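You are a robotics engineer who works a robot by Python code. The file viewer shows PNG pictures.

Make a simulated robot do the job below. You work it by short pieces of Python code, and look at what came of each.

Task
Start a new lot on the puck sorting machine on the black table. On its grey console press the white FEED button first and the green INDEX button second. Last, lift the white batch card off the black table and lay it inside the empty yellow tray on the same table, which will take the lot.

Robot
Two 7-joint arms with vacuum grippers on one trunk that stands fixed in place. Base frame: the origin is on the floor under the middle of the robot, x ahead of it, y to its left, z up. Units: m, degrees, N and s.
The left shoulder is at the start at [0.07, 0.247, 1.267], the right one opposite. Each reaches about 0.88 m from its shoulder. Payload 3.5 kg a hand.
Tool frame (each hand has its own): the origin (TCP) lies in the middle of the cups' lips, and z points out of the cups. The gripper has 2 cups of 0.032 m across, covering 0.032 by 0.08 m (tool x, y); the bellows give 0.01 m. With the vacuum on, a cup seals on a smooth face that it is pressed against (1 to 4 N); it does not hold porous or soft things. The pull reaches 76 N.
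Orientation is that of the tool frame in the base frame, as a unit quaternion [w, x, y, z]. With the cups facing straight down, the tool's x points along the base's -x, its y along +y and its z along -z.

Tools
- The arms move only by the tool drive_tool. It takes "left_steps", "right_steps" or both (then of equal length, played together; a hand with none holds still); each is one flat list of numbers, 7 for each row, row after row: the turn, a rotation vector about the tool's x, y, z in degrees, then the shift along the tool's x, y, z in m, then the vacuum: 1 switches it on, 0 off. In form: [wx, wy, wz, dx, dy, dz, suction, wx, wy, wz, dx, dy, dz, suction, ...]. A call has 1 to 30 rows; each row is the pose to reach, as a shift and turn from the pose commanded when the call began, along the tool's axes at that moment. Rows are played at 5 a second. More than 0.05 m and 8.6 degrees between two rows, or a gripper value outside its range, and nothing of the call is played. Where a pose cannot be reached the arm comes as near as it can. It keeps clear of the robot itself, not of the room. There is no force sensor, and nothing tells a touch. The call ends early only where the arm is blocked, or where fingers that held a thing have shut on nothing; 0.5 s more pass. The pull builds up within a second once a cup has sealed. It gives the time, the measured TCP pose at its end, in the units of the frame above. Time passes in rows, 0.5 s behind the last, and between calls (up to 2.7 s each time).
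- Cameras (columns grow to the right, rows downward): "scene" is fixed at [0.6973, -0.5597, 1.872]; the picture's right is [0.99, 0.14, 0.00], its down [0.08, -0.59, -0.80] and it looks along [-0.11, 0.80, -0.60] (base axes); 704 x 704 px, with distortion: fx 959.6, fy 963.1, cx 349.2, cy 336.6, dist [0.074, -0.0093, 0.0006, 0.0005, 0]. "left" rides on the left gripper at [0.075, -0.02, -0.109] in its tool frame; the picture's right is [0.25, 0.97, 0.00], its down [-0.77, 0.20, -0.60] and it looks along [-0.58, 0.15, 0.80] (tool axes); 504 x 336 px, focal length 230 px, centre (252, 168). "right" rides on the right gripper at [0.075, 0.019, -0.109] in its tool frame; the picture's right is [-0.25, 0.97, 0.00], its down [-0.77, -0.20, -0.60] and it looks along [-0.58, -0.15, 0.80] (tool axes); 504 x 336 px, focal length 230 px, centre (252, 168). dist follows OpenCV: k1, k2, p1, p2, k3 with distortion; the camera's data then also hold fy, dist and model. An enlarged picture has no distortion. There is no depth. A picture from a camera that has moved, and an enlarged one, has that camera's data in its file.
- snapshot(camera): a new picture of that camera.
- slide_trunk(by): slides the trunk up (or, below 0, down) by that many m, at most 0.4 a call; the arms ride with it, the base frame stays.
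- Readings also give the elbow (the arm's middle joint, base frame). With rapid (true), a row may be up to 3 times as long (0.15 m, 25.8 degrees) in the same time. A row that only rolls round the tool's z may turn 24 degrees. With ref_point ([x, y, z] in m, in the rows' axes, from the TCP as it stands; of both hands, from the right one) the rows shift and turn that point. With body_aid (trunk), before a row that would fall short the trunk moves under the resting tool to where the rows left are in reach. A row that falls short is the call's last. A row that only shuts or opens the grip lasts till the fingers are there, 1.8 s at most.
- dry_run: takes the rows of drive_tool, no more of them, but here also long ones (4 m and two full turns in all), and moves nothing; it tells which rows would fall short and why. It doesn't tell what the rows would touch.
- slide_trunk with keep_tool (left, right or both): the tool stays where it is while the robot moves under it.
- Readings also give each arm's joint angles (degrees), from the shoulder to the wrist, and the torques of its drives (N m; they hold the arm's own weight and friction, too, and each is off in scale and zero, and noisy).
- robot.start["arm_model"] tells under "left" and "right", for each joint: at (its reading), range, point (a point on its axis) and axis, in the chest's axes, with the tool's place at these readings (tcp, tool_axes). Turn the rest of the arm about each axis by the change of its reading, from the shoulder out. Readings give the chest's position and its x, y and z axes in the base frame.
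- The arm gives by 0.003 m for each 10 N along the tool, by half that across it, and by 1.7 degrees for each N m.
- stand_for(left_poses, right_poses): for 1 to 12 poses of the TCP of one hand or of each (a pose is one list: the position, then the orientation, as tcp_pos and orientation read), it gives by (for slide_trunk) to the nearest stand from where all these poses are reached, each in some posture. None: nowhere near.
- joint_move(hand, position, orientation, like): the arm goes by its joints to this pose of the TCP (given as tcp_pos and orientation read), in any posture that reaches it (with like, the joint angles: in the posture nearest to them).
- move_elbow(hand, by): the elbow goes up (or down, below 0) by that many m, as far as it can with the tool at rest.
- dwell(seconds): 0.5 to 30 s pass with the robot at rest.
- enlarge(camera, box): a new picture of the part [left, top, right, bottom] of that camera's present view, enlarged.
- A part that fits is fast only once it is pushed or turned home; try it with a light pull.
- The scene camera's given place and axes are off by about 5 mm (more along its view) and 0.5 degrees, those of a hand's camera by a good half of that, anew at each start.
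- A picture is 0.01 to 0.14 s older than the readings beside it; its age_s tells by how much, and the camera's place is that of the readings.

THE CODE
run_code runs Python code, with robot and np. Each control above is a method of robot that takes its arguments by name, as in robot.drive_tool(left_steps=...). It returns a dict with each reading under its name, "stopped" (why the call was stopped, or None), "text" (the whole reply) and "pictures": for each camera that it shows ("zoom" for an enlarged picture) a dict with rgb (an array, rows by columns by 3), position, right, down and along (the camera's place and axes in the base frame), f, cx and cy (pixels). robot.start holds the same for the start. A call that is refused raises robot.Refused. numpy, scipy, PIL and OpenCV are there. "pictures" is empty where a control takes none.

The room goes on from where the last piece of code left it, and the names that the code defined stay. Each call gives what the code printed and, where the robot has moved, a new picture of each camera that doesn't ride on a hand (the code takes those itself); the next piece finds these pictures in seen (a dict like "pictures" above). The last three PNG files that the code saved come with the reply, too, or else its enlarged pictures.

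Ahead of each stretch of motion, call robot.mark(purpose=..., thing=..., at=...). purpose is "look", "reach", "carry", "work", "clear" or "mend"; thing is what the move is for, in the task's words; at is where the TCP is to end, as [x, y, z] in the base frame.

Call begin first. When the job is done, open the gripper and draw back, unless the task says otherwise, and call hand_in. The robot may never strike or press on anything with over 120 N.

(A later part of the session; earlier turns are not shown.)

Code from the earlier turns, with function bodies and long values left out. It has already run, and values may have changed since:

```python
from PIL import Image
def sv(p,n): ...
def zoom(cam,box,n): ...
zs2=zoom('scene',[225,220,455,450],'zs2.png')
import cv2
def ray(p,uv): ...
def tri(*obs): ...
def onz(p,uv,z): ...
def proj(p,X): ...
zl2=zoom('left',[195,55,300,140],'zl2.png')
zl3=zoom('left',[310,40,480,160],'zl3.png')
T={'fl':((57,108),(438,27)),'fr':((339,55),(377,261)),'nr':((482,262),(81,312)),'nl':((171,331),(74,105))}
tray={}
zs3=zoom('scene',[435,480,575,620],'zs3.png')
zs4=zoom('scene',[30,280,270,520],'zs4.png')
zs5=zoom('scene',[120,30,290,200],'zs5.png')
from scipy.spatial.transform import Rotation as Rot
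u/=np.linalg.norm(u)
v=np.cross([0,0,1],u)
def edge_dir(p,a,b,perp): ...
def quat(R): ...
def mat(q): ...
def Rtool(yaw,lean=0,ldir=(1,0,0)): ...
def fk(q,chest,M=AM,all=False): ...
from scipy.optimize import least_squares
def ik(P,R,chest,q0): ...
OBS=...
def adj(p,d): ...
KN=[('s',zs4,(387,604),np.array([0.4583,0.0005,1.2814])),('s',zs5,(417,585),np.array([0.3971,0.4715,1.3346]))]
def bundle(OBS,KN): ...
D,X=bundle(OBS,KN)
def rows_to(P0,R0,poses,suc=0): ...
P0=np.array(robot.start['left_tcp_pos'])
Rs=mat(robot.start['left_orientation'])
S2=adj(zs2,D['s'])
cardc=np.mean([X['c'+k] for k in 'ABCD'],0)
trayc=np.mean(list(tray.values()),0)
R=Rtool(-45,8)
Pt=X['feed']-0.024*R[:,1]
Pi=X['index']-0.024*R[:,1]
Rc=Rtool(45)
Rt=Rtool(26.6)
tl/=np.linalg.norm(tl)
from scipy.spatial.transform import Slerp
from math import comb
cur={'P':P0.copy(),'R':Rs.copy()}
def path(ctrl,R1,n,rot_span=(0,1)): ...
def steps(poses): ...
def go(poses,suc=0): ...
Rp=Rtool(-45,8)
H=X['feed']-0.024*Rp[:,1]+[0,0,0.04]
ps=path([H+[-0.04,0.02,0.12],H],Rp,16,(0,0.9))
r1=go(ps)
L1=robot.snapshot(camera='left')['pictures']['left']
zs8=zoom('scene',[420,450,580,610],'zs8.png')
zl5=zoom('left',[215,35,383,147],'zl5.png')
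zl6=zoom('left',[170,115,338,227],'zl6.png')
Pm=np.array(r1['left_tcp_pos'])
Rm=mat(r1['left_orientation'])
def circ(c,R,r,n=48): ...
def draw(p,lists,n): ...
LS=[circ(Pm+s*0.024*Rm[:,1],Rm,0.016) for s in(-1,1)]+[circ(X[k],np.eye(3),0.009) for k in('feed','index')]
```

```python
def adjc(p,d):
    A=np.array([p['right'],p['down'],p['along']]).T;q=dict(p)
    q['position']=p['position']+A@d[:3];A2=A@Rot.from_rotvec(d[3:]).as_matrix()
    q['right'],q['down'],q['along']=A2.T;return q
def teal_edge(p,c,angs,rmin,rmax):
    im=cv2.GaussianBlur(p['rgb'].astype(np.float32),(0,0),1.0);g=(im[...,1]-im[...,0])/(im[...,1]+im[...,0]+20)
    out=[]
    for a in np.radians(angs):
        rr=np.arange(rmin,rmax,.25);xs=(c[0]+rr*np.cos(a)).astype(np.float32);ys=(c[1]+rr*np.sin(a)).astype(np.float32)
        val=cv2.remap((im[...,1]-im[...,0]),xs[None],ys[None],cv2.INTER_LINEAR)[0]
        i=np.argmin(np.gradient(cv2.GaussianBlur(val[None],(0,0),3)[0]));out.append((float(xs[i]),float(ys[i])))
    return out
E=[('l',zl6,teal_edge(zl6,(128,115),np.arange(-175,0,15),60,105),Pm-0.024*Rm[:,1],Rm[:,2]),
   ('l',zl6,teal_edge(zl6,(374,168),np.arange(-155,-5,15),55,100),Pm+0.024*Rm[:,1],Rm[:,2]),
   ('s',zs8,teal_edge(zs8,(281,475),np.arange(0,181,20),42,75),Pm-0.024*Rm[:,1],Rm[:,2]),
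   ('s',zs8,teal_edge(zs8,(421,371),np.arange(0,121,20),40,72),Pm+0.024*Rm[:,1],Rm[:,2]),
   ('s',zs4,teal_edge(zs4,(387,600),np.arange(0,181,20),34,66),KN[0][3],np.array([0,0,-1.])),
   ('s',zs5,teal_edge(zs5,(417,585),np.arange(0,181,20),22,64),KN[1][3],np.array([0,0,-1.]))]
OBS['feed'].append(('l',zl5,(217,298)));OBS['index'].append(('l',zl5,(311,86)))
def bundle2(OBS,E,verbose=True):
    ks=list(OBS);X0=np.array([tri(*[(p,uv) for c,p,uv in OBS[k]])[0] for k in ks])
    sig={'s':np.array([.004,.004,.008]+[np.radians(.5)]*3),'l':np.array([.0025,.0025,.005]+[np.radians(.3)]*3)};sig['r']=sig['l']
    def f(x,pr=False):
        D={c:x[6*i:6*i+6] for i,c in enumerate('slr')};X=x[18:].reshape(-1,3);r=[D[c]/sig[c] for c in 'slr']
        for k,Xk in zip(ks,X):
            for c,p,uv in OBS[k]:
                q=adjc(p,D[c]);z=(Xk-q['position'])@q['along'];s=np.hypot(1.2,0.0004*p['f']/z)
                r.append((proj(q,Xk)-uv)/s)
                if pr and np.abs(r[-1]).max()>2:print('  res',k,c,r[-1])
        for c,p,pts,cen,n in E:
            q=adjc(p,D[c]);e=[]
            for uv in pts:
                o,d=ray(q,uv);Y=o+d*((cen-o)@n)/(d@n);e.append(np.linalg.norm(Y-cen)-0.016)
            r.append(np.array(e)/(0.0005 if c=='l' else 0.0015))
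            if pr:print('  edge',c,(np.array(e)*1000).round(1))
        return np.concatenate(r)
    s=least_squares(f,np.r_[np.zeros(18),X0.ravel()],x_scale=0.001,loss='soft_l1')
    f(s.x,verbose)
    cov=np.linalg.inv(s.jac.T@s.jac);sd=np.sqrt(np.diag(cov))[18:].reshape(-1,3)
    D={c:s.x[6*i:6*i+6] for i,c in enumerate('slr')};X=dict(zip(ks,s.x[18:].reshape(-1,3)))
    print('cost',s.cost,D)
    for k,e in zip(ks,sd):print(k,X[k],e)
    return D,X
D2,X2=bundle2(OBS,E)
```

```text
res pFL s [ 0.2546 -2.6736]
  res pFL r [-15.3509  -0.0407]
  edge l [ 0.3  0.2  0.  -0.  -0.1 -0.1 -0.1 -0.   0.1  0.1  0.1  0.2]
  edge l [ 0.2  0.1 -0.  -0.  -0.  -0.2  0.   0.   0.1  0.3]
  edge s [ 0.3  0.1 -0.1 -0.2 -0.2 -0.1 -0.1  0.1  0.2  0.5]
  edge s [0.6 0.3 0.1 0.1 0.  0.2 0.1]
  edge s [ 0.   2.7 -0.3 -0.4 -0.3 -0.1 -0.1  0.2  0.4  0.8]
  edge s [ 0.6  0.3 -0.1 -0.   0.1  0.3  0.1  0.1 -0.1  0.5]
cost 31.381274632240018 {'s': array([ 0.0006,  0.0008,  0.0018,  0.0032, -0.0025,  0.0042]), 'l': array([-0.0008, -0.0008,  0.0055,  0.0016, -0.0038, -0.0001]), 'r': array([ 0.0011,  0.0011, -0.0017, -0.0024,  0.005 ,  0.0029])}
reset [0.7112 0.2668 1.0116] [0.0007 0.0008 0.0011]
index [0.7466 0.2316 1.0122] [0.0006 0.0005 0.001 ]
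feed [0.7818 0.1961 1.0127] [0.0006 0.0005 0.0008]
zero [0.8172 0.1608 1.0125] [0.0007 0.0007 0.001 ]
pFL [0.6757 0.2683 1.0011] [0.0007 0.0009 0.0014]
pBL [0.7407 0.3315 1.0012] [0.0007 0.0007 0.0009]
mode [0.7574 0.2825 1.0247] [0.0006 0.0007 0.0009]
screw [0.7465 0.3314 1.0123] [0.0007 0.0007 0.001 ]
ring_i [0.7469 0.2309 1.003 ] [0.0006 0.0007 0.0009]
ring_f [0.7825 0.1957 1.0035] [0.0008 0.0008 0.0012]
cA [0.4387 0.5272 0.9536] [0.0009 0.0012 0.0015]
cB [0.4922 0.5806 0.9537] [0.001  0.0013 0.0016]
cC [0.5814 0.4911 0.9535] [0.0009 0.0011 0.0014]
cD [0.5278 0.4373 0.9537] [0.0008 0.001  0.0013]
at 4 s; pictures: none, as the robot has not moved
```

```python
bias=np.array([0.001,0,0])
F=X2['feed']-0.024*Rp[:,1]+bias;I=X2['index']-0.024*Rp[:,1]+bias
def disp():
    p=robot.enlarge(camera='scene',box=[555,505,635,585])['pictures']['zoom'];a=p['rgb'].astype(int)
    return (a[...,2]>170)&(a[...,2]-a[...,0]>15)
d0=disp();print('noise',(d0^disp()).sum(),d0.sum())
robot.mark(purpose='work',thing='white FEED button',at=[float(x) for x in F-[0,0,0.012]])
r2=go([(F+[0,0,z],Rp) for z in (0.03,0.016,0.005,-0.002,-0.008,-0.012)])
zp1=zoom('scene',[440,440,704,704],'zp1.png')
ch=(d0^disp()).sum();print('change',ch)
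if ch>0.15*d0.sum():
    robot.mark(purpose='reach',thing='green INDEX button',at=[float(x) for x in I+[0,0,0.025]])
    r3=go([(F+[0,0,0.002],Rp),(F+[0,0,0.018],Rp),(F*.75+I*.25+[0,0,0.029],Rp),(F*.3+I*.7+[0,0,0.03],Rp),(I+[0,0,0.025],Rp)])
    zp2=zoom('scene',[440,440,704,704],'zp2.png')
    zp3=zoom('scene',[440,230,704,494],'zp3.png')
```

```text
noise 136 6776
time_s: 5.4
left_tcp_pos: [0.7654, 0.1785, 0.9985]
left_orientation: [0.064, 0.38, 0.922, 0.028]
left_joint angles: [92.6, -4.6, -17.9, 18.2, -37.8, -60.9, -4.4]
left_joint torques: [26.7, -0.91, -2.09, -6.69, 0.15, 0.1, 0.03]
left_elbow: [0.4298, 0.2285, 1.257]
right_tcp_pos: [0.4583, 0.0249, 1.2806]
right_orientation: [0.001, 0.0, 1.0, 0.0]
right_joint angles: [144.6, -1.9, 65.2, 87.6, 65.6, -55.5, -0.6]
right_joint torques: [15.99, 5.57, 3.65, -7.07, 0.03, -0.13, -0.02]
right_elbow: [0.2867, -0.2049, 1.545]
left joints allow a turn about the tool's z of: [170.0, -240.0]
trunk travel left (down, up): [-0.763, 0.077]
chest position: [-0.0008, -0.0004, 1.2664]
chest axes: [[1.0, 0.0, 0.0001], [0.0, 1.0, 0.0], [-0.0001, 0.0, 1.0]]
cmd [0.766  0.1792 0.9984] err [-0.0006 -0.0007  0.0001] [ 0.1434 -0.0126  0.2123]
change 148
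at 5 s; pictures: scene, zp1.png
```

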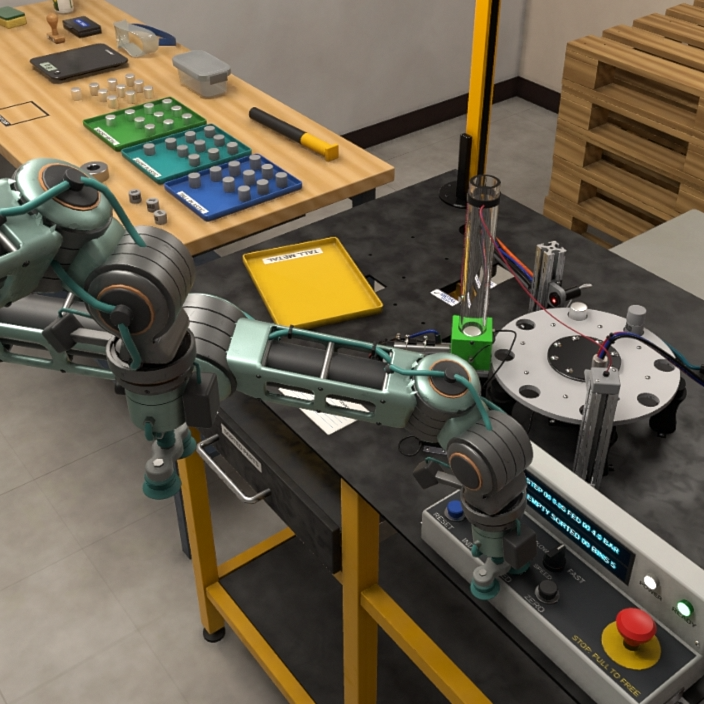

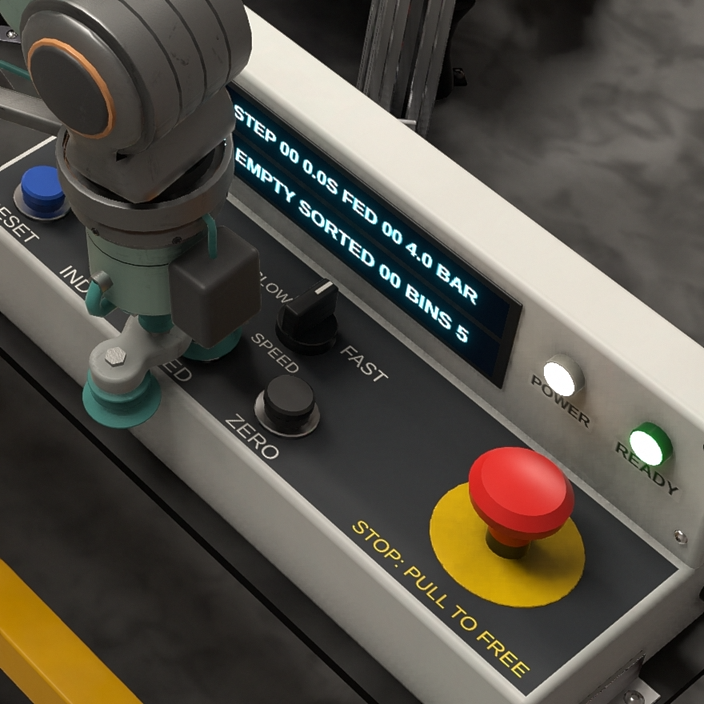

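```python
zl7=zoom('left',[170,95,368,227],'zl7.png')
zs9=zoom('scene',[450,505,560,615],'zs9.png')
zs10=zoom('scene',[400,280,680,560],'zs10.png')
Pm=np.array(r2['left_tcp_pos']);Rm=mat(r2['left_orientation'])
LS=[circ(Pm+s*0.024*Rm[:,1],Rm,0.016) for s in(-1,1)]+[circ(X2[k],np.eye(3),0.009) for k in('feed','index')]
draw(adjc(zs9,D2['s']),LS,'d1.png');draw(adjc(zl7,D2['l']),LS,'d2.png')
```

```text
at 5 s; pictures: zs10.png, d1.png, d2.png
```

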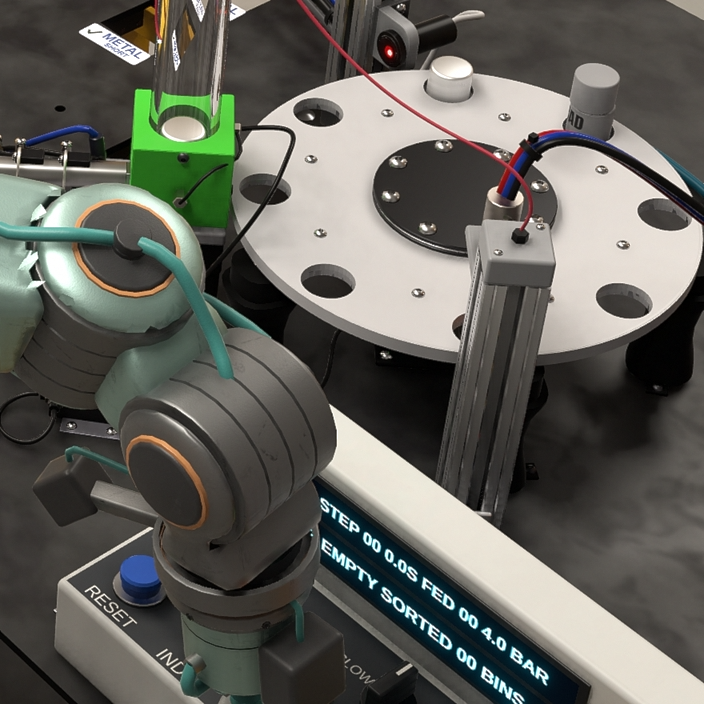

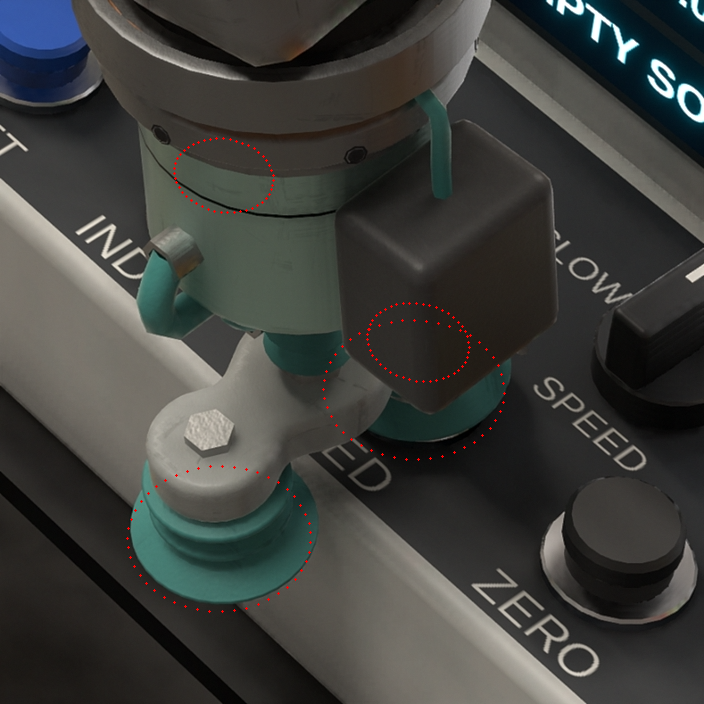

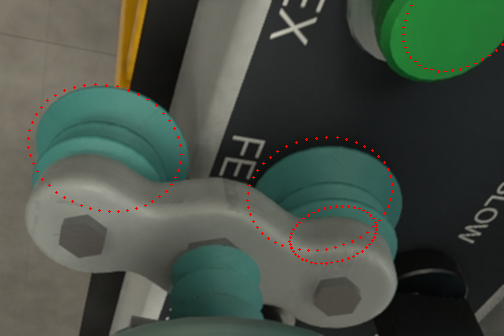

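```python
robot.mark(purpose='work',thing='white FEED button',at=[float(x) for x in F-[0,0,0.021]])
r3=go([(F+[0,0,z],Rp) for z in (-0.015,-0.018,-0.021)])
ch=(d0^disp()).sum();print('change',ch)
def inspect(r):
    global zl7,zs9,zs10
    zl7=zoom('left',[170,95,368,227],'zl7.png')
    zs9=zoom('scene',[450,505,560,615],'zs9.png')
    zs10=zoom('scene',[400,300,704,630],'zs10.png')
    Pm=np.array(r['left_tcp_pos']);Rm=mat(r['left_orientation'])
    LS=[circ(Pm+s*0.024*Rm[:,1],Rm,0.016) for s in(-1,1)]+[circ(X2[k],np.eye(3),0.009) for k in('feed','index')]
    draw(adjc(zs9,D2['s']),LS,'d1.png');draw(adjc(zl7,D2['l']),LS,'d2.png')
inspect(r3)
```

```text
time_s: 6.3
left_tcp_pos: [0.7653, 0.1785, 0.9915]
left_orientation: [0.064, 0.38, 0.922, 0.028]
left_joint angles: [91.8, -4.7, -18.0, 17.9, -37.0, -60.4, -4.9]
left_joint torques: [24.54, 0.04, -2.44, -5.98, 0.38, 0.11, 0.05]
left_elbow: [0.4278, 0.2265, 1.2455]
right_tcp_pos: [0.4571, 0.0235, 1.2825]
right_orientation: [0.001, 0.0, 1.0, 0.0]
right_joint angles: [144.5, -1.9, 65.2, 87.6, 65.6, -55.5, -0.6]
right_joint torques: [16.34, 5.65, 3.53, -7.33, 0.04, -0.12, -0.01]
right_elbow: [0.2867, -0.2049, 1.545]
left joints allow a turn about the tool's z of: [170.0, -240.0]
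trunk travel left (down, up): [-0.763, 0.077]
chest position: [-0.0008, -0.0004, 1.2667]
chest axes: [[1.0, -0.0001, 0.0009], [0.0001, 1.0, 0.0005], [-0.0009, -0.0005, 1.0]]
cmd [0.766  0.1792 0.9894] err [-0.0007 -0.0007  0.0021] [ 0.1434 -0.0126  0.2123]
change 160
at 6 s; pictures: scene, zs10.png, d1.png, d2.png
```

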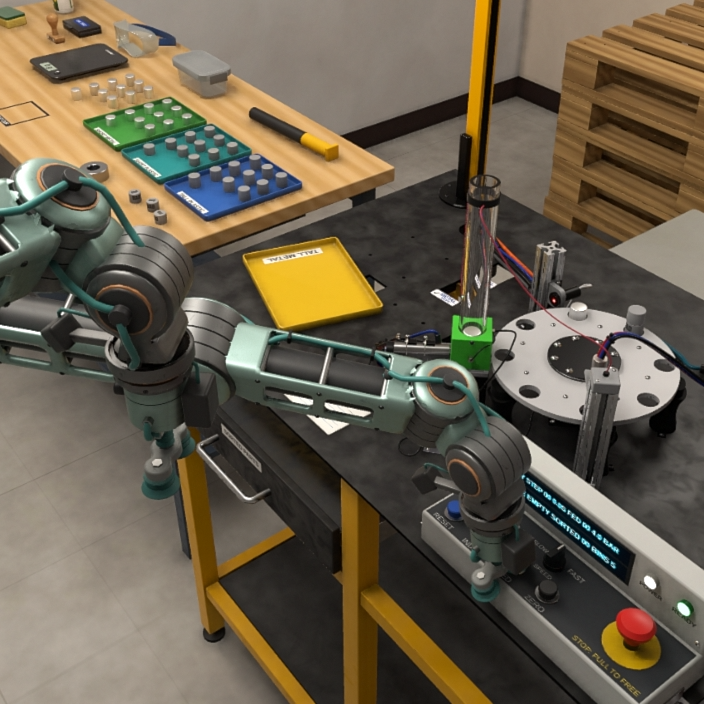

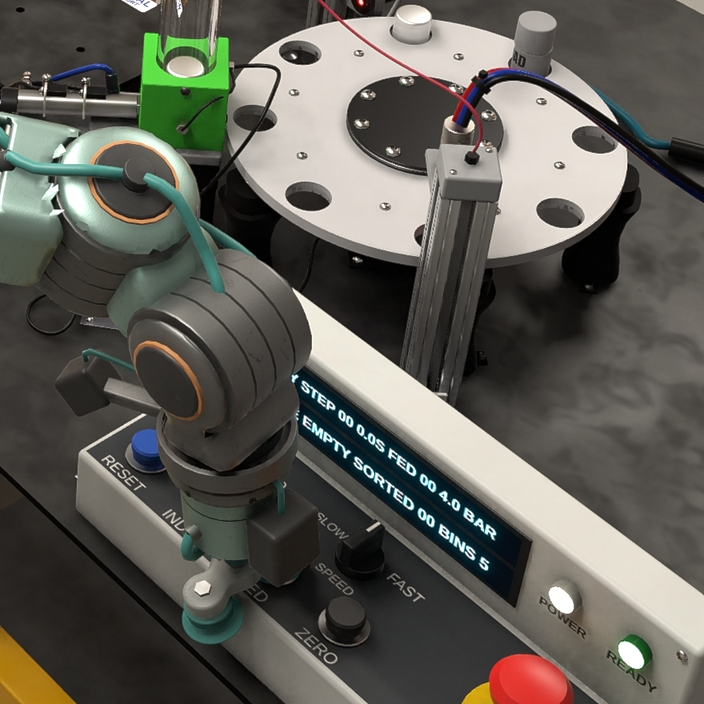

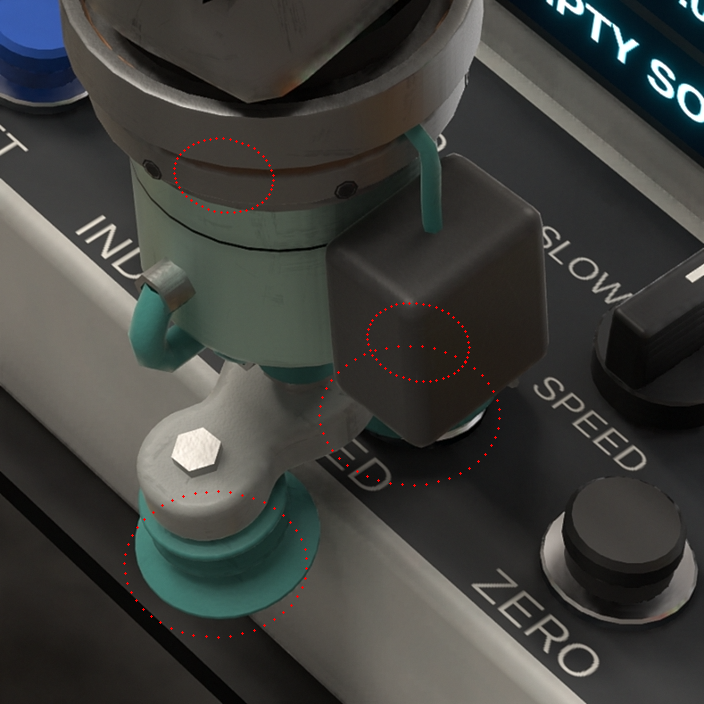

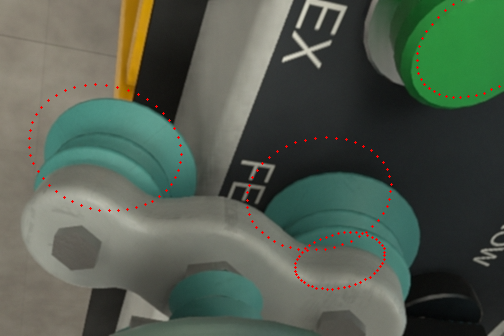

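```python
Pm=np.array(r3['left_tcp_pos']);Rm=mat(r3['left_orientation'])
E3=[('l',zl7,teal_edge(zl7,(120,160),np.arange(-170,0,15),50,85),-1),
    ('l',zl7,teal_edge(zl7,(343,232),np.arange(-160,-5,15),48,88),1),
    ('s',zs9,teal_edge(zs9,(228,540),np.arange(0,181,20),60,105),-1)]
def fitpad(E3,Pm,Rm):
    def pose(x): return Pm+Rm@x[:3],Rm@Rot.from_rotvec([x[3],x[4],0]).as_matrix()
    def f(x):
        P,R=pose(x);r=[]
        for c,p,pts,s in E3:
            q=adjc(p,D2[c]);cen=P+s*0.024*R[:,1];n=R[:,2]
            for uv in pts:
                o,d=ray(q,uv);Y=o+d*((cen-o)@n)/(d@n);r.append((np.linalg.norm(Y-cen)-0.016)/(0.0003 if c=='l' else 0.001))
        return r
    s=least_squares(f,np.array([0,0.004,-0.007,-0.15,0]),x_scale=0.001,loss='soft_l1');P,R=pose(s.x)
    print(s.x[:3],np.degrees(s.x[3:]),s.cost)
    c=P+0.024*R[:,1];pts=np.array(circ(c,R,0.016));print('cup centre',c,'axis',R[:,2],'lowest',pts[pts[:,2].argmin()],'highest',pts[pts[:,2].argmax()])
    c=P-0.024*R[:,1];pts=np.array(circ(c,R,0.016));k=(pts@v).argmax();print('other cup nearest',pts[k],(pts[k]-X2['feed'])@v)
    return P,R
Pp,Rpad=fitpad(E3,Pm,Rm)
za=zoom('scene',[365,290,545,400],'za.png')
zb=zoom('left',[260,150,350,210],'zb.png')
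zc=zoom('scene',[490,545,545,600],'zc.png')
```

```text
[-0.0004  0.0031 -0.0077] [-9.4469 -0.5168] 4.004958967705552
cup centre [0.7826 0.1972 1.0058] axis [ 0.2583  0.1131 -0.9594] lowest [0.7687 0.1908 1.0013] highest [0.797  0.2026 1.0103]
other cup nearest [0.7617 0.1745 0.9975] -0.029545495720626893
at 6 s; pictures: za.png, zb.png, zc.png
```

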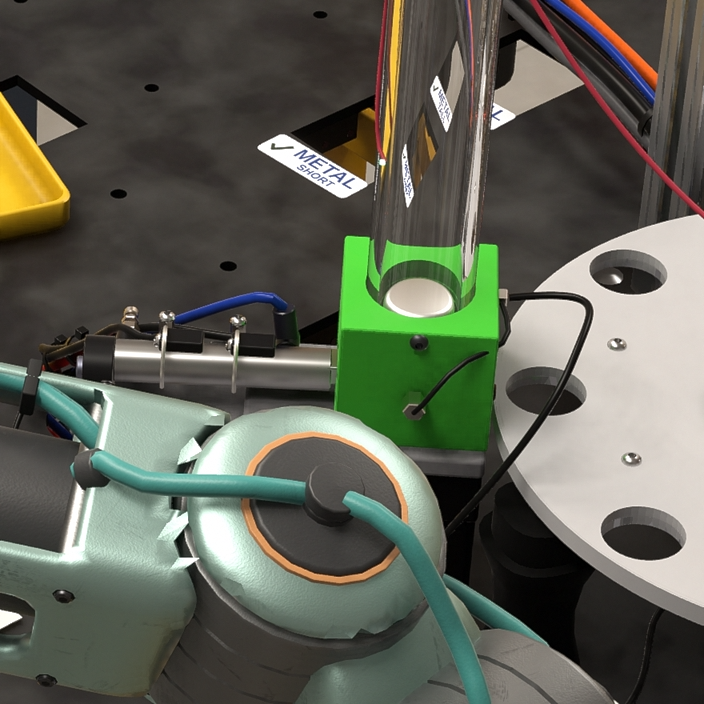

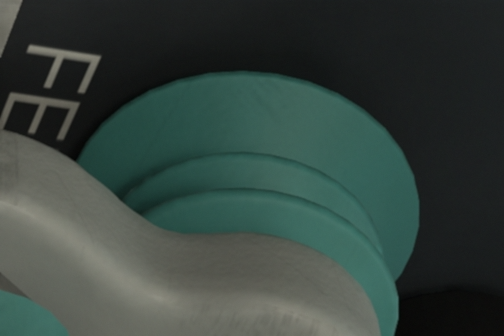

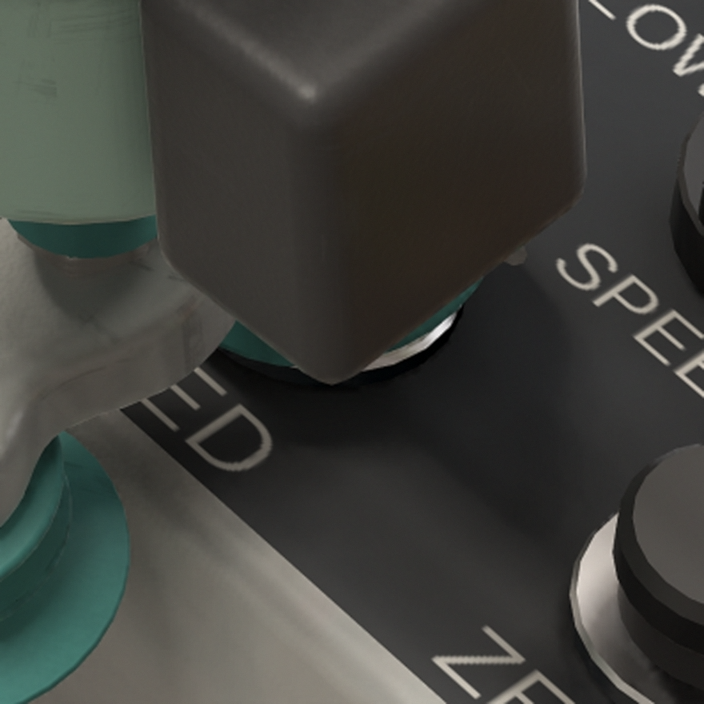

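```python
S3=adjc(zs3,D2['s'])
KB={}
for nm,uv,z in (('speed base',(599,408),1.007),('speed base L',(541,405),1.007),('speed tail1',(556,375),1.0247),('speed tail2',(585,390),1.0247),('speed tip',(645,325),1.0247),('mode base',(292,147),1.007),('mode base L',(238,145),1.007),('mode tail1',(272,132),1.0247),('mode tail2',(305,137),1.0247)):
    p=onz(S3,uv,z);KB[nm]=p;ref=X2['feed' if 'speed' in nm else 'index'];print(nm,p,round((p-ref)@u,4),round((p-ref)@v,4))
def Rside(yaw,lean): return Rtool(yaw,lean,(np.cos(np.radians(yaw)),np.sin(np.radians(yaw)),0))
for yaw,lean in ((-30,8),(-30,10),(-30,12),(-25,10),(-20,10)):
    R=Rside(yaw,lean);Pt=X2['feed']-0.011*R[:,1]+bias;c=Pt+0.024*R[:,1]
    print(yaw,lean,{k:round(float(np.linalg.norm((c-KB[k])[:2])),4) for k in('speed base','speed tail1')},ik(Pt-[0,0,0.018],R,np.array([0,0,1.267]),np.array(r3['left_joint angles']))[0].round(0),
     robot.dry_run(left_steps=rows_to(cur['P'],cur['R'],[(F+[0,0,0.015],Rp),(Pt+[0,0,0.015],R),(Pt-[0,0,0.02],R)]))['text'])
for yaw,lean in ((-45,0),(-55,0),(-60,0),(-60,4)):
    R=Rside(yaw,lean);Pt=X2['index']-0.011*R[:,1]+bias;c=Pt+0.024*R[:,1]
    print(yaw,lean,{k:round(float(np.linalg.norm((c-KB[k])[:2])),4) for k in('mode base','mode tail1','mode tail2')},ik(Pt-[0,0,0.018],R,np.array([0,0,1.267]),np.array(r3['left_joint angles']))[0].round(0),
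     robot.dry_run(left_steps=rows_to(cur['P'],cur['R'],[(F+[0,0,0.015],Rp),(Pt+[0,0,0.015],R),(Pt-[0,0,0.02],R)]))['text'])
```

```text
speed base [0.8265 0.2028 1.007 ] 0.0269 0.0363
speed base L [0.8134 0.202  1.007 ] 0.0182 0.0265
speed tail1 [0.8146 0.1956 1.0247] 0.0236 0.0228
speed tail2 [0.8209 0.192  1.0247] 0.0306 0.0247
speed tip [0.835  0.2131 1.0247] 0.0257 0.0496
mode base [0.7559 0.2749 1.007 ] -0.0241 0.0372
mode base L [0.743  0.2739 1.007 ] -0.0325 0.0273
mode tail1 [0.7499 0.2621 1.0247] -0.0192 0.0239
mode tail2 [0.7577 0.2615 1.0247] -0.0133 0.029
-30 8 {'speed base': 0.0375, 'speed tail1': 0.0279} [ 89.  -2.  -2.  12. -15. -69. -13.] every row is in reach
-30 10 {'speed base': 0.0375, 'speed tail1': 0.0279} [ 91.  -2.  -7.  16. -27. -63.  -3.] every row is in reach
-30 12 {'speed base': 0.0375, 'speed tail1': 0.0279} [ 92.  -2. -12.  20. -34. -57.   3.] every row is in reach
-25 10 {'speed base': 0.0385, 'speed tail1': 0.029} [ 91.  -2.  -8.  17. -27. -62.   3.] every row is in reach
-20 10 {'speed base': 0.0396, 'speed tail1': 0.0302} [ 92.  -3.  -9.  18. -26. -62.   7.] every row is in reach
-45 0 {'mode base': 0.0341, 'mode tail1': 0.0224, 'mode tail2': 0.0207} [ 93.  -0. -14.  21. -39. -68.  -9.] every row is in reach
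-55 0 {'mode base': 0.0359, 'mode tail1': 0.0245, 'mode tail2': 0.0224} [ 93.   0. -14.  19. -42. -68. -16.] every row is in reach
-60 0 {'mode base': 0.0369, 'mode tail1': 0.0256, 'mode tail2': 0.0234} [ 92.   0. -14.  18. -43. -69. -20.] every row is in reach
-60 4 {'mode base': 0.0369, 'mode tail1': 0.0256, 'mode tail2': 0.0234} [ 93.   1. -17.  20. -50. -62. -15.] every row is in reach
at 6 s; pictures: scene
```

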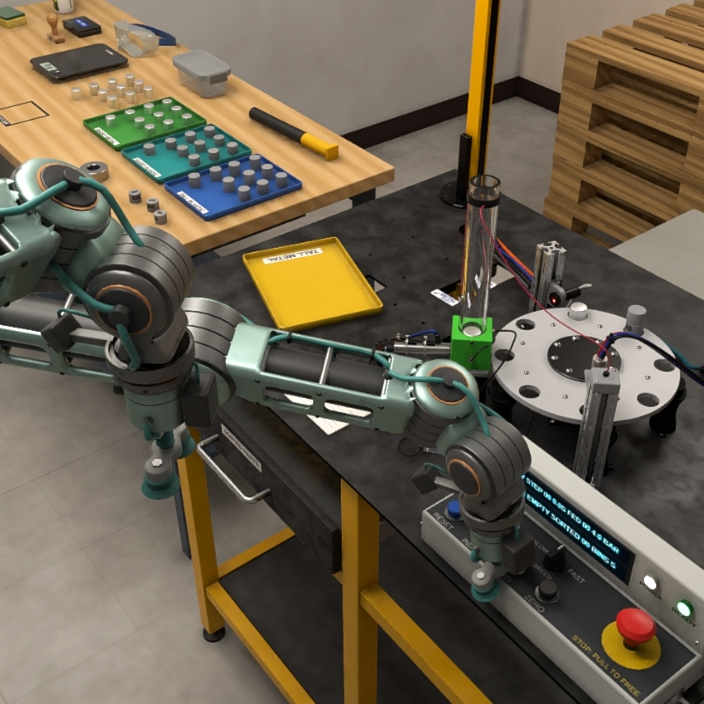

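```python
Rf=Rside(-30,10);F2=X2['feed']-0.0105*Rf[:,1]+bias+[0,0.0005,0]
sl=Slerp([0,1],Rot.from_matrix([Rp,Rf]))
robot.mark(purpose='mend',thing='white FEED button',at=[float(x) for x in F2+[0,0,0.012]])
r4=go([(F+[0,0,-0.01],Rp),(F+[0,0,0.006],Rp),(F*.85+F2*.15+[0,0,0.015],sl(.2).as_matrix()),(F*.35+F2*.65+[0,0,0.016],sl(.65).as_matrix()),(F2+[0,0,0.012],Rf)])
print('change',(d0^disp()).sum())
inspect(r4)
```

```text
time_s: 7.8
left_tcp_pos: [0.7776, 0.1884, 1.0238]
left_orientation: [0.086, 0.257, 0.962, -0.024]
left_joint angles: [95.2, -1.6, -9.3, 20.1, -32.1, -62.3, 1.8]
left_joint torques: [27.9, -1.17, -1.27, -7.24, -0.07, 0.17, 0.05]
left_elbow: [0.4315, 0.2419, 1.267]
right_tcp_pos: [0.4585, 0.0252, 1.282]
right_orientation: [0.001, 0.0, 1.0, 0.0]
right_joint angles: [144.6, -1.9, 65.2, 87.6, 65.6, -55.6, -0.6]
right_joint torques: [16.19, 5.19, 3.52, -7.31, 0.03, -0.12, -0.05]
right_elbow: [0.2867, -0.2049, 1.545]
left joints allow a turn about the tool's z of: [170.0, -230.0]
trunk travel left (down, up): [-0.763, 0.077]
chest position: [0.0013, -0.0, 1.2661]
chest axes: [[1.0, 0.0, -0.0001], [0.0, 1.0, -0.0002], [0.0001, 0.0002, 1.0]]
cmd [0.7776 0.1876 1.0247] err [ 0.      0.0008 -0.0009] [-0.2214 -0.1577  0.0754]
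change 155
at 8 s; pictures: scene, zs10.png, d1.png, d2.png
```

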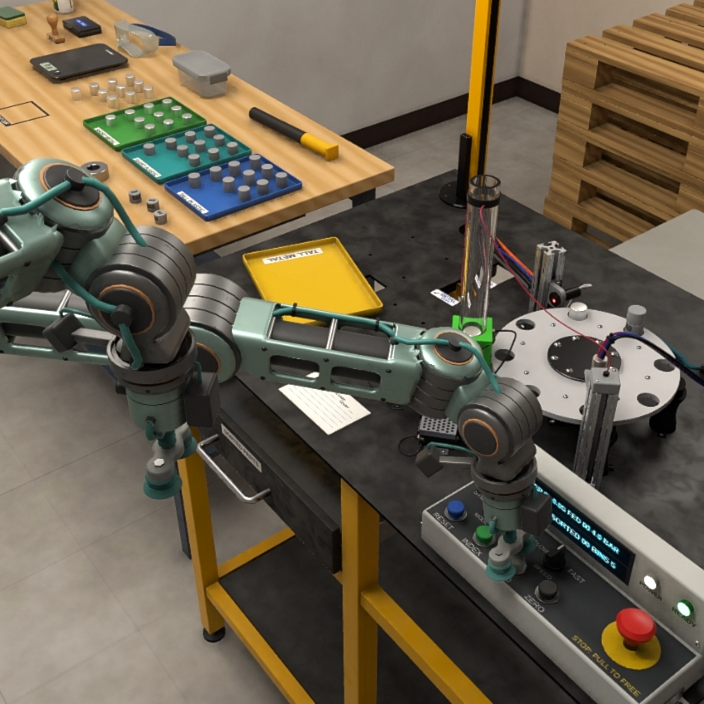

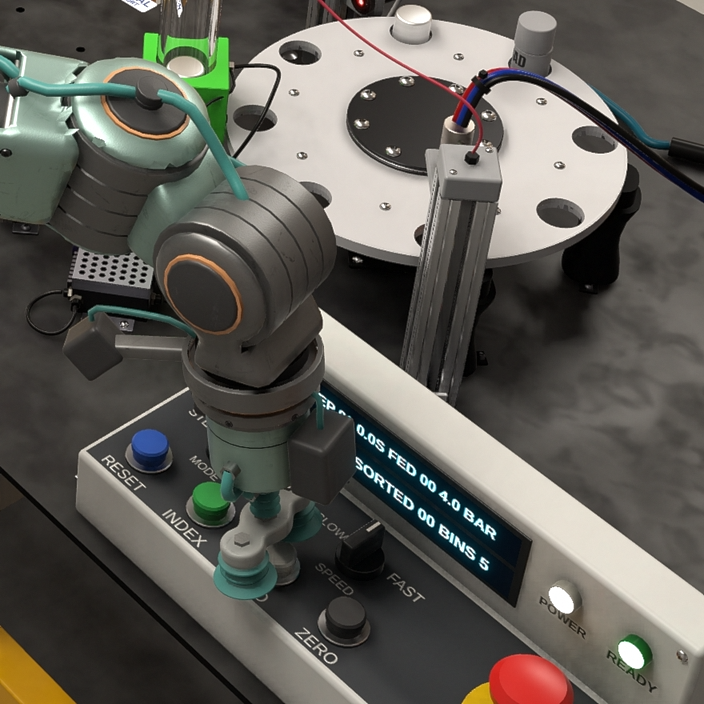

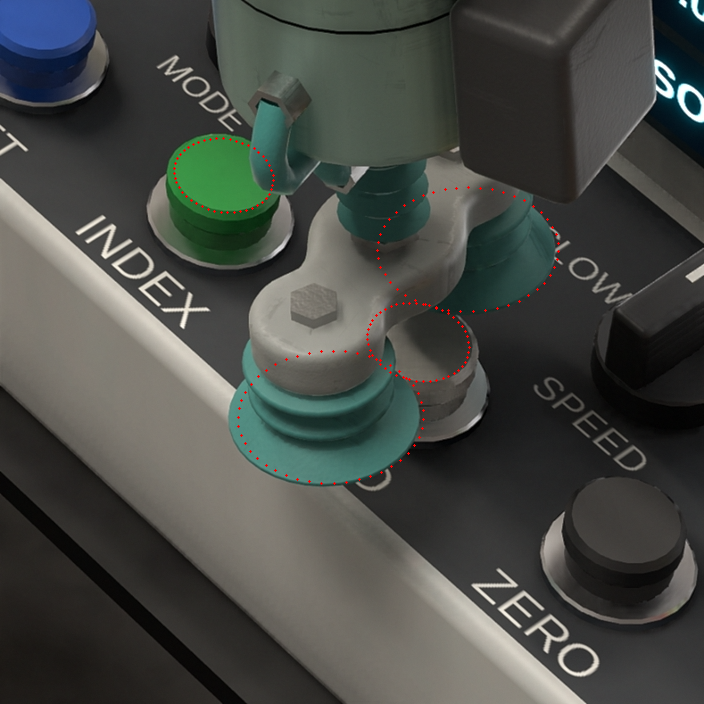

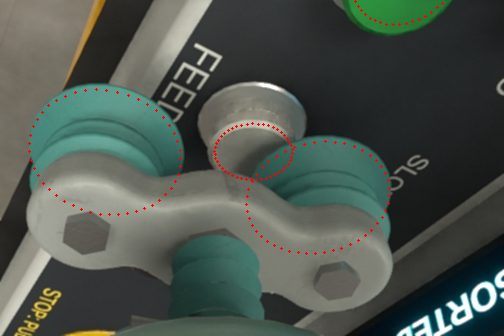

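```python
def pz(Pt,R,z): 
    lat=np.array([R[0,2],R[1,2],0]);return Pt+[0,0,z]+(lat*(-z)*0.6 if z<0 else 0)
robot.mark(purpose='work',thing='white FEED button',at=[float(x) for x in pz(F2,Rf,-0.015)])
r5=go([(pz(F2,Rf,z),Rf) for z in (0.004,-0.004,-0.011,-0.015)])
print('change',(d0^disp()).sum())
inspect(r5)
```

```text
time_s: 8.9
left_tcp_pos: [0.7765, 0.186, 0.9987]
left_orientation: [0.086, 0.258, 0.962, -0.021]
left_joint angles: [91.3, -1.7, -7.0, 16.4, -27.0, -63.2, -2.6]
left_joint torques: [24.43, 0.29, -1.88, -6.14, 0.32, 0.11, 0.06]
left_elbow: [0.4274, 0.2396, 1.2455]
right_tcp_pos: [0.4567, 0.0246, 1.2811]
right_orientation: [0.001, 0.0, 1.0, 0.0]
right_joint angles: [144.5, -1.9, 65.2, 87.6, 65.6, -55.5, -0.5]
right_joint torques: [15.97, 5.77, 3.53, -7.52, 0.04, -0.15, -0.04]
right_elbow: [0.2867, -0.2049, 1.545]
left joints allow a turn about the tool's z of: [170.0, -220.0]
trunk travel left (down, up): [-0.763, 0.077]
chest position: [-0.0007, -0.0006, 1.2672]
chest axes: [[1.0, -0.0001, 0.0008], [0.0001, 1.0, 0.0004], [-0.0008, -0.0004, 1.0]]
cmd [0.7789 0.1868 0.9977] err [-0.0024 -0.0008  0.001 ] [ 0.1191 -0.2489 -0.006 ]
change 6679
at 10 s; pictures: scene, zs10.png, d1.png, d2.png
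```

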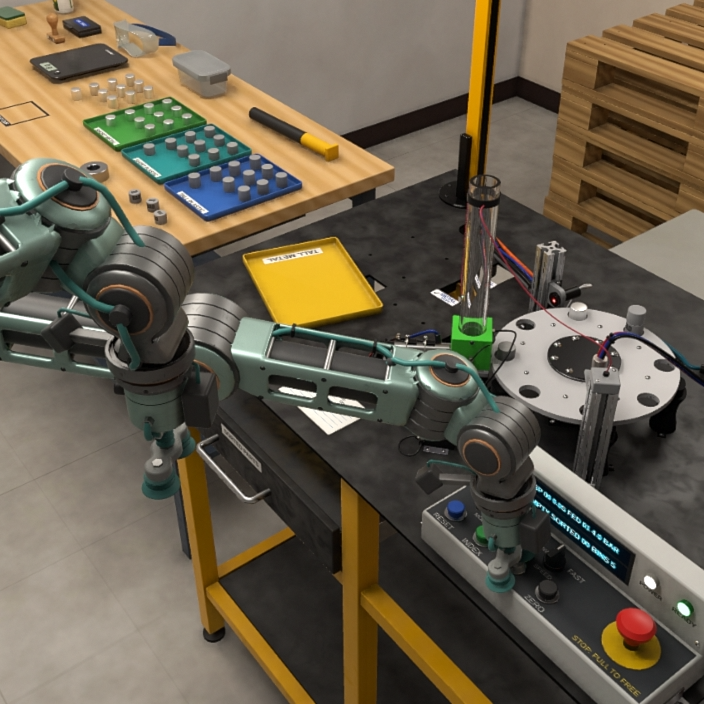

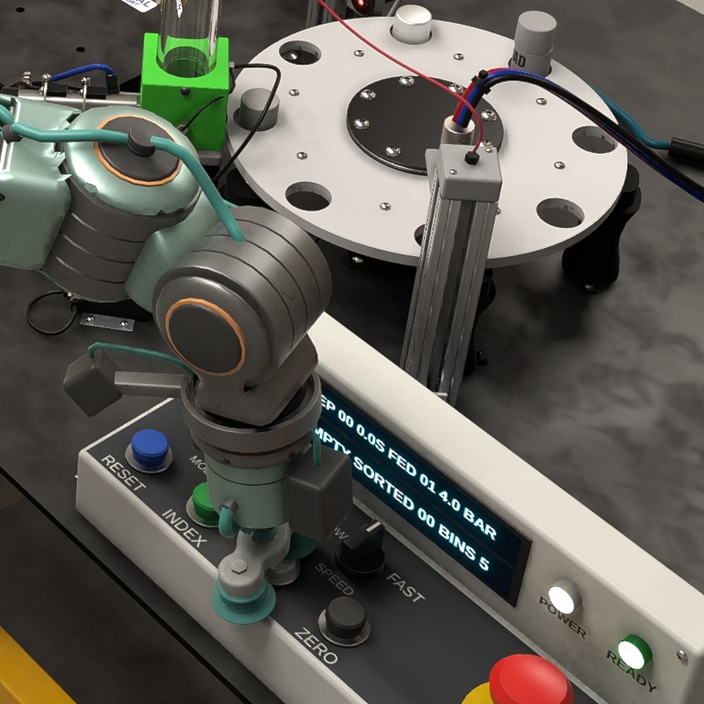

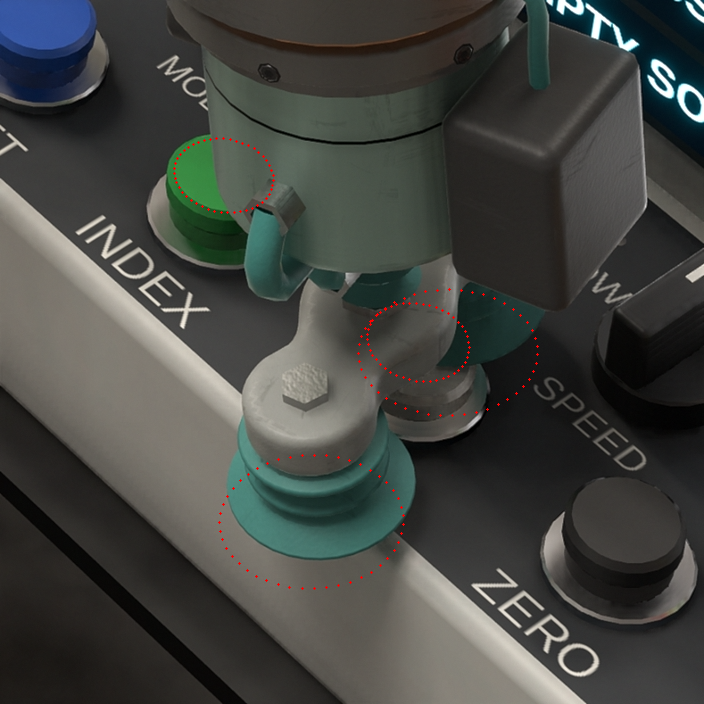

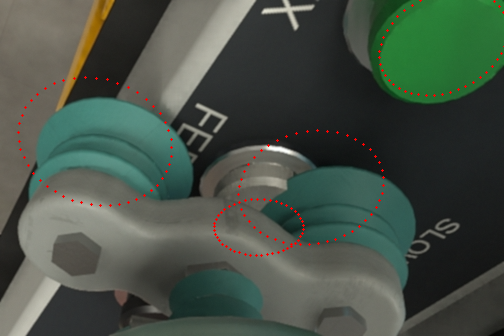

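```python
Ri=Rtool(-68);I2=X2['index']-0.0105*Ri[:,1]+np.array([0.0012,0,0])
sl=Slerp([0,1],Rot.from_matrix([Rf,Ri]))
ps=[(pz(F2,Rf,-0.005),Rf),(F2+[0,0,0.011],Rf)]+[(F2*(1-a)+I2*a+[0,0,z],sl(b).as_matrix()) for a,b,z in ((.08,.18,.021),(.32,.39,.026),(.62,.60,.027),(.88,.81,.023),(1,1,.015))]
print(steps(ps),robot.dry_run(left_steps=rows_to(cur['P'],cur['R'],ps+[(I2-[0,0,0.018],Ri)]))['text'])
robot.mark(purpose='reach',thing='green INDEX button',at=[float(x) for x in ps[-1][0]])
r6=go(ps)
zl8=zoom('left',[130,40,504,290],'zl8.png')
zs11=zoom('scene',[430,470,540,580],'zs11.png')
Pm=np.array(r6['left_tcp_pos']);Rm=mat(r6['left_orientation'])
LS=[circ(Pm+s*0.024*Rm[:,1]-[0,0,0.015],Rm,0.016) for s in(-1,1)]+[circ(X2[k],np.eye(3),0.009) for k in('feed','index')]
zs10=zoom('scene',[400,300,704,630],'zs10.png')
draw(adjc(zs11,D2['s']),LS,'d1.png');draw(adjc(zl8,D2['l']),LS,'d2.png')
cardc=np.mean([X2['c'+k] for k in 'ABCD'],0)
for z in (0.96,0.99,1.02):
    p=onz(adjc(zl2,D2['l']),(262,313),z);q=onz(adjc(zs2,D2['s']),(450,515),z);print(z,(p-cardc)@u,(p-cardc)@v,(q-cardc)@u,(q-cardc)@v)
```

```text
(np.float64(0.016907610404987766), np.float64(8.241812342130384)) every row is in reach
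time_s: 11.6
left_tcp_pos: [0.7379, 0.2288, 1.026]
left_orientation: [0.001, 0.559, 0.829, -0.002]
left_joint angles: [95.0, 1.3, -13.3, 18.3, -46.6, -71.3, -25.4]
left_joint torques: [26.63, -0.43, -1.31, -6.67, -0.11, -0.12, 0.13]
left_elbow: [0.4278, 0.2649, 1.2661]
right_tcp_pos: [0.4593, 0.0263, 1.282]
right_orientation: [0.001, 0.0, 1.0, 0.0]
right_joint angles: [144.5, -1.9, 65.2, 87.6, 65.6, -55.5, -0.5]
right_joint torques: [15.83, 6.22, 3.85, -7.01, -0.06, 0.0, 0.0]
right_elbow: [0.287, -0.2086, 1.5512]
left joints allow a turn about the tool's z of: [150.0, -280.0]
trunk travel left (down, up): [-0.763, 0.077]
chest position: [0.0014, -0.0002, 1.267]
chest axes: [[1.0, 0.0, -0.0004], [0.0, 1.0, -0.0003], [0.0004, 0.0003, 1.0]]
cmd [0.7381 0.2277 1.0272] err [-0.0002  0.0011 -0.0012] [-0.2541  0.0332  0.0159]
0.96 0.030026128830226363 0.0678888878105694 0.02697654052937365 0.06930730487796671
0.99 0.021355210142897003 0.05386029693819922 0.05534390181048475 0.046514338273931824
1.02 0.012684291455567728 0.039831706065829135 0.08371126309159609 0.02372137166989685
at 12 s; pictures: scene, zs10.png, d1.png, d2.png
```

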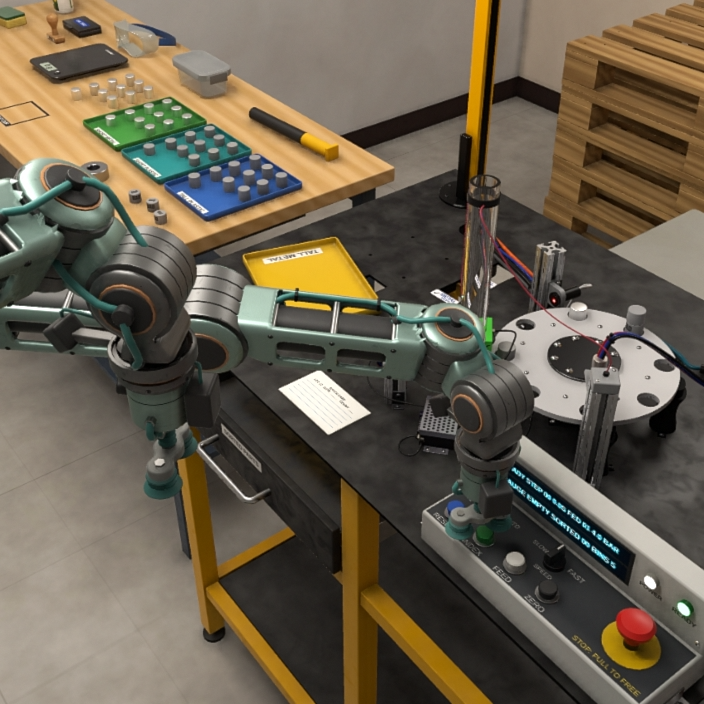

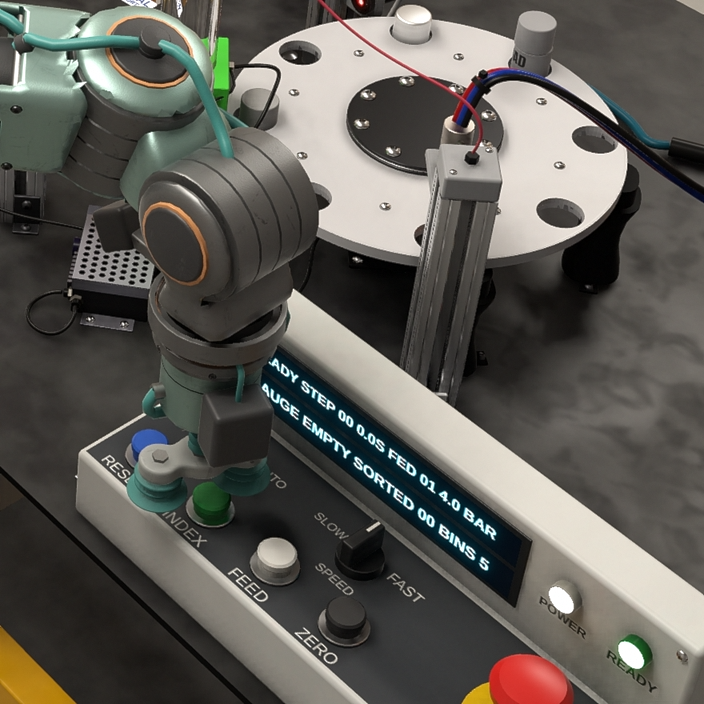

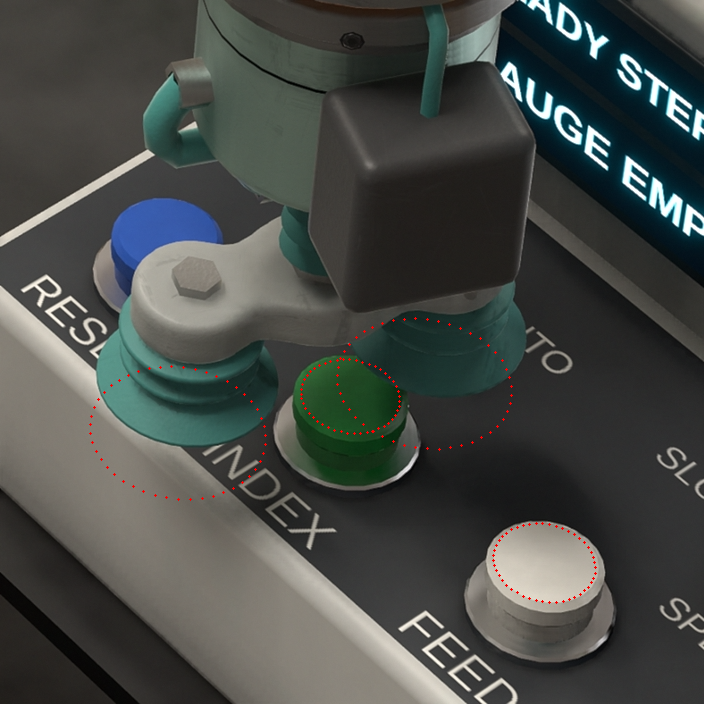

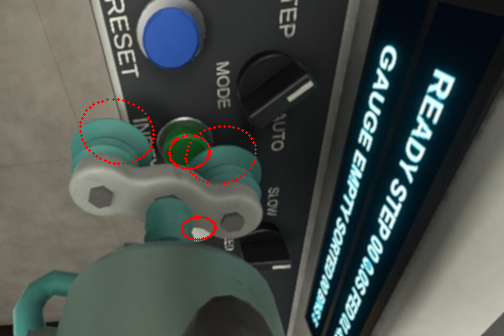

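```python
d0=disp()
robot.mark(purpose='work',thing='green INDEX button',at=[float(x) for x in I2-[0,0,0.016]])
r7=go([(I2+[0,0,z],Ri) for z in (0.005,-0.004,-0.011,-0.016)])
ch=(d0^disp()).sum();print('change',ch)
zq1=zoom('scene',[400,300,704,630],'zq1.png')
cl=(X2['cA']+X2['cB']-X2['cC']-X2['cD']);cyaw=np.degrees(np.arctan2(-cl[0],cl[1]));Rc=Rtool(cyaw);print(cardc,cyaw)
def to_card():
    keep=dict(cur);lift=[(I2+[0,0,-0.004],Ri),(I2+[0,0,0.016],Ri)]
    Hc=cardc+[0,0,0.045]
    pts=np.array([lift[-1][0],I2+[-0.01,-0.005,0.10],Hc+[0.0,-0.04,0.10],Hc]);t=np.linspace(0,1,400)
    Bz=sum(comb(3,i)*(t**i*(1-t)**(3-i))[:,None]*pts[i] for i in range(4));s=np.r_[0,np.cumsum(np.linalg.norm(np.diff(Bz,axis=0),axis=1))];s/=s[-1]
    w=np.array([.7,.85]+[1]*10+[.85,.6,.3]);f=np.cumsum(w)/w.sum();w2=np.array([.6]+[1]*13+[.4]);g=np.clip(np.cumsum(w2)/w2.sum(),0,1)
    sl=Slerp([0,1],Rot.from_matrix([Ri,Rc]))
    return lift+[(np.array([np.interp(a,s,Bz[:,k]) for k in range(3)]),sl(b).as_matrix()) for a,b in zip(f,g)]
if ch>0.15*d0.sum():
    ps=to_card();print(steps(ps))
    robot.mark(purpose='reach',thing='white batch card',at=[float(x) for x in ps[-1][0]])
    r8=go(ps)
    zq2=zoom('scene',[400,300,704,630],'zq2.png')
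    L2=robot.snapshot(camera='left')['pictures']['left'];sv(L2,'l2.png')
```

```text
time_s: 12.6
left_tcp_pos: [0.7368, 0.2278, 0.9993]
left_orientation: [0.002, 0.558, 0.83, -0.002]
left_joint angles: [92.4, 1.0, -14.2, 17.6, -44.6, -69.1, -26.8]
left_joint torques: [24.89, -0.74, -1.54, -6.1, 0.17, 0.22, 0.04]
left_elbow: [0.428, 0.2619, 1.2523]
right_tcp_pos: [0.4579, 0.0245, 1.2813]
right_orientation: [0.001, 0.0, 1.0, 0.0]
right_joint angles: [144.5, -1.8, 65.2, 87.7, 65.6, -55.5, -0.5]
right_joint torques: [16.16, 6.3, 3.67, -7.35, 0.04, -0.11, -0.02]
right_elbow: [0.287, -0.2086, 1.5512]
left joints allow a turn about the tool's z of: [140.0, -280.0]
trunk travel left (down, up): [-0.763, 0.077]
chest position: [-0.0014, -0.0002, 1.2668]
chest axes: [[1.0, 0.0001, 0.0007], [-0.0001, 1.0, 0.0002], [-0.0007, -0.0002, 1.0]]
cmd [0.7381 0.2277 0.9962] err [-0.0013  0.0001  0.0031] [-0.3181 -0.0618  0.175 ]
change 7555
[0.51   0.5091 0.9536] 44.82895963795395
(np.float64(0.031064000432534777), np.float64(8.059211402711009))
time_s: 16.9
left_tcp_pos: [0.5115, 0.5089, 0.998]
left_orientation: [-0.002, -0.383, 0.924, -0.001]
left_joint angles: [114.2, 5.1, -52.1, 89.4, -50.1, -24.7, 40.0]
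left_joint torques: [20.11, -4.18, -6.92, -4.02, 0.05, -0.04, -0.02]
left_elbow: [0.3977, 0.3022, 1.395]
right_tcp_pos: [0.4581, 0.0257, 1.2795]
right_orientation: [0.001, 0.0, 1.0, 0.0]
right_joint angles: [144.4, -1.8, 65.3, 87.8, 65.6, -55.3, -0.4]
right_joint torques: [16.51, 5.48, 3.37, -7.42, 0.04, -0.12, -0.03]
right_elbow: [0.2875, -0.2076, 1.5498]
left joints allow a turn about the tool's z of: [220.0, -190.0]
trunk travel left (down, up): [-0.763, 0.077]
chest position: [0.0002, 0.0012, 1.2689]
chest axes: [[1.0, 0.0, -0.0001], [0.0, 1.0, -0.0004], [0.0001, 0.0004, 1.0]]
cmd [0.51   0.5091 0.9986] err [ 0.0015 -0.0002 -0.0006] [-0.1933  0.1681  0.1993]
at 17 s; pictures: scene, zq1.png, zq2.png, l2.png
```

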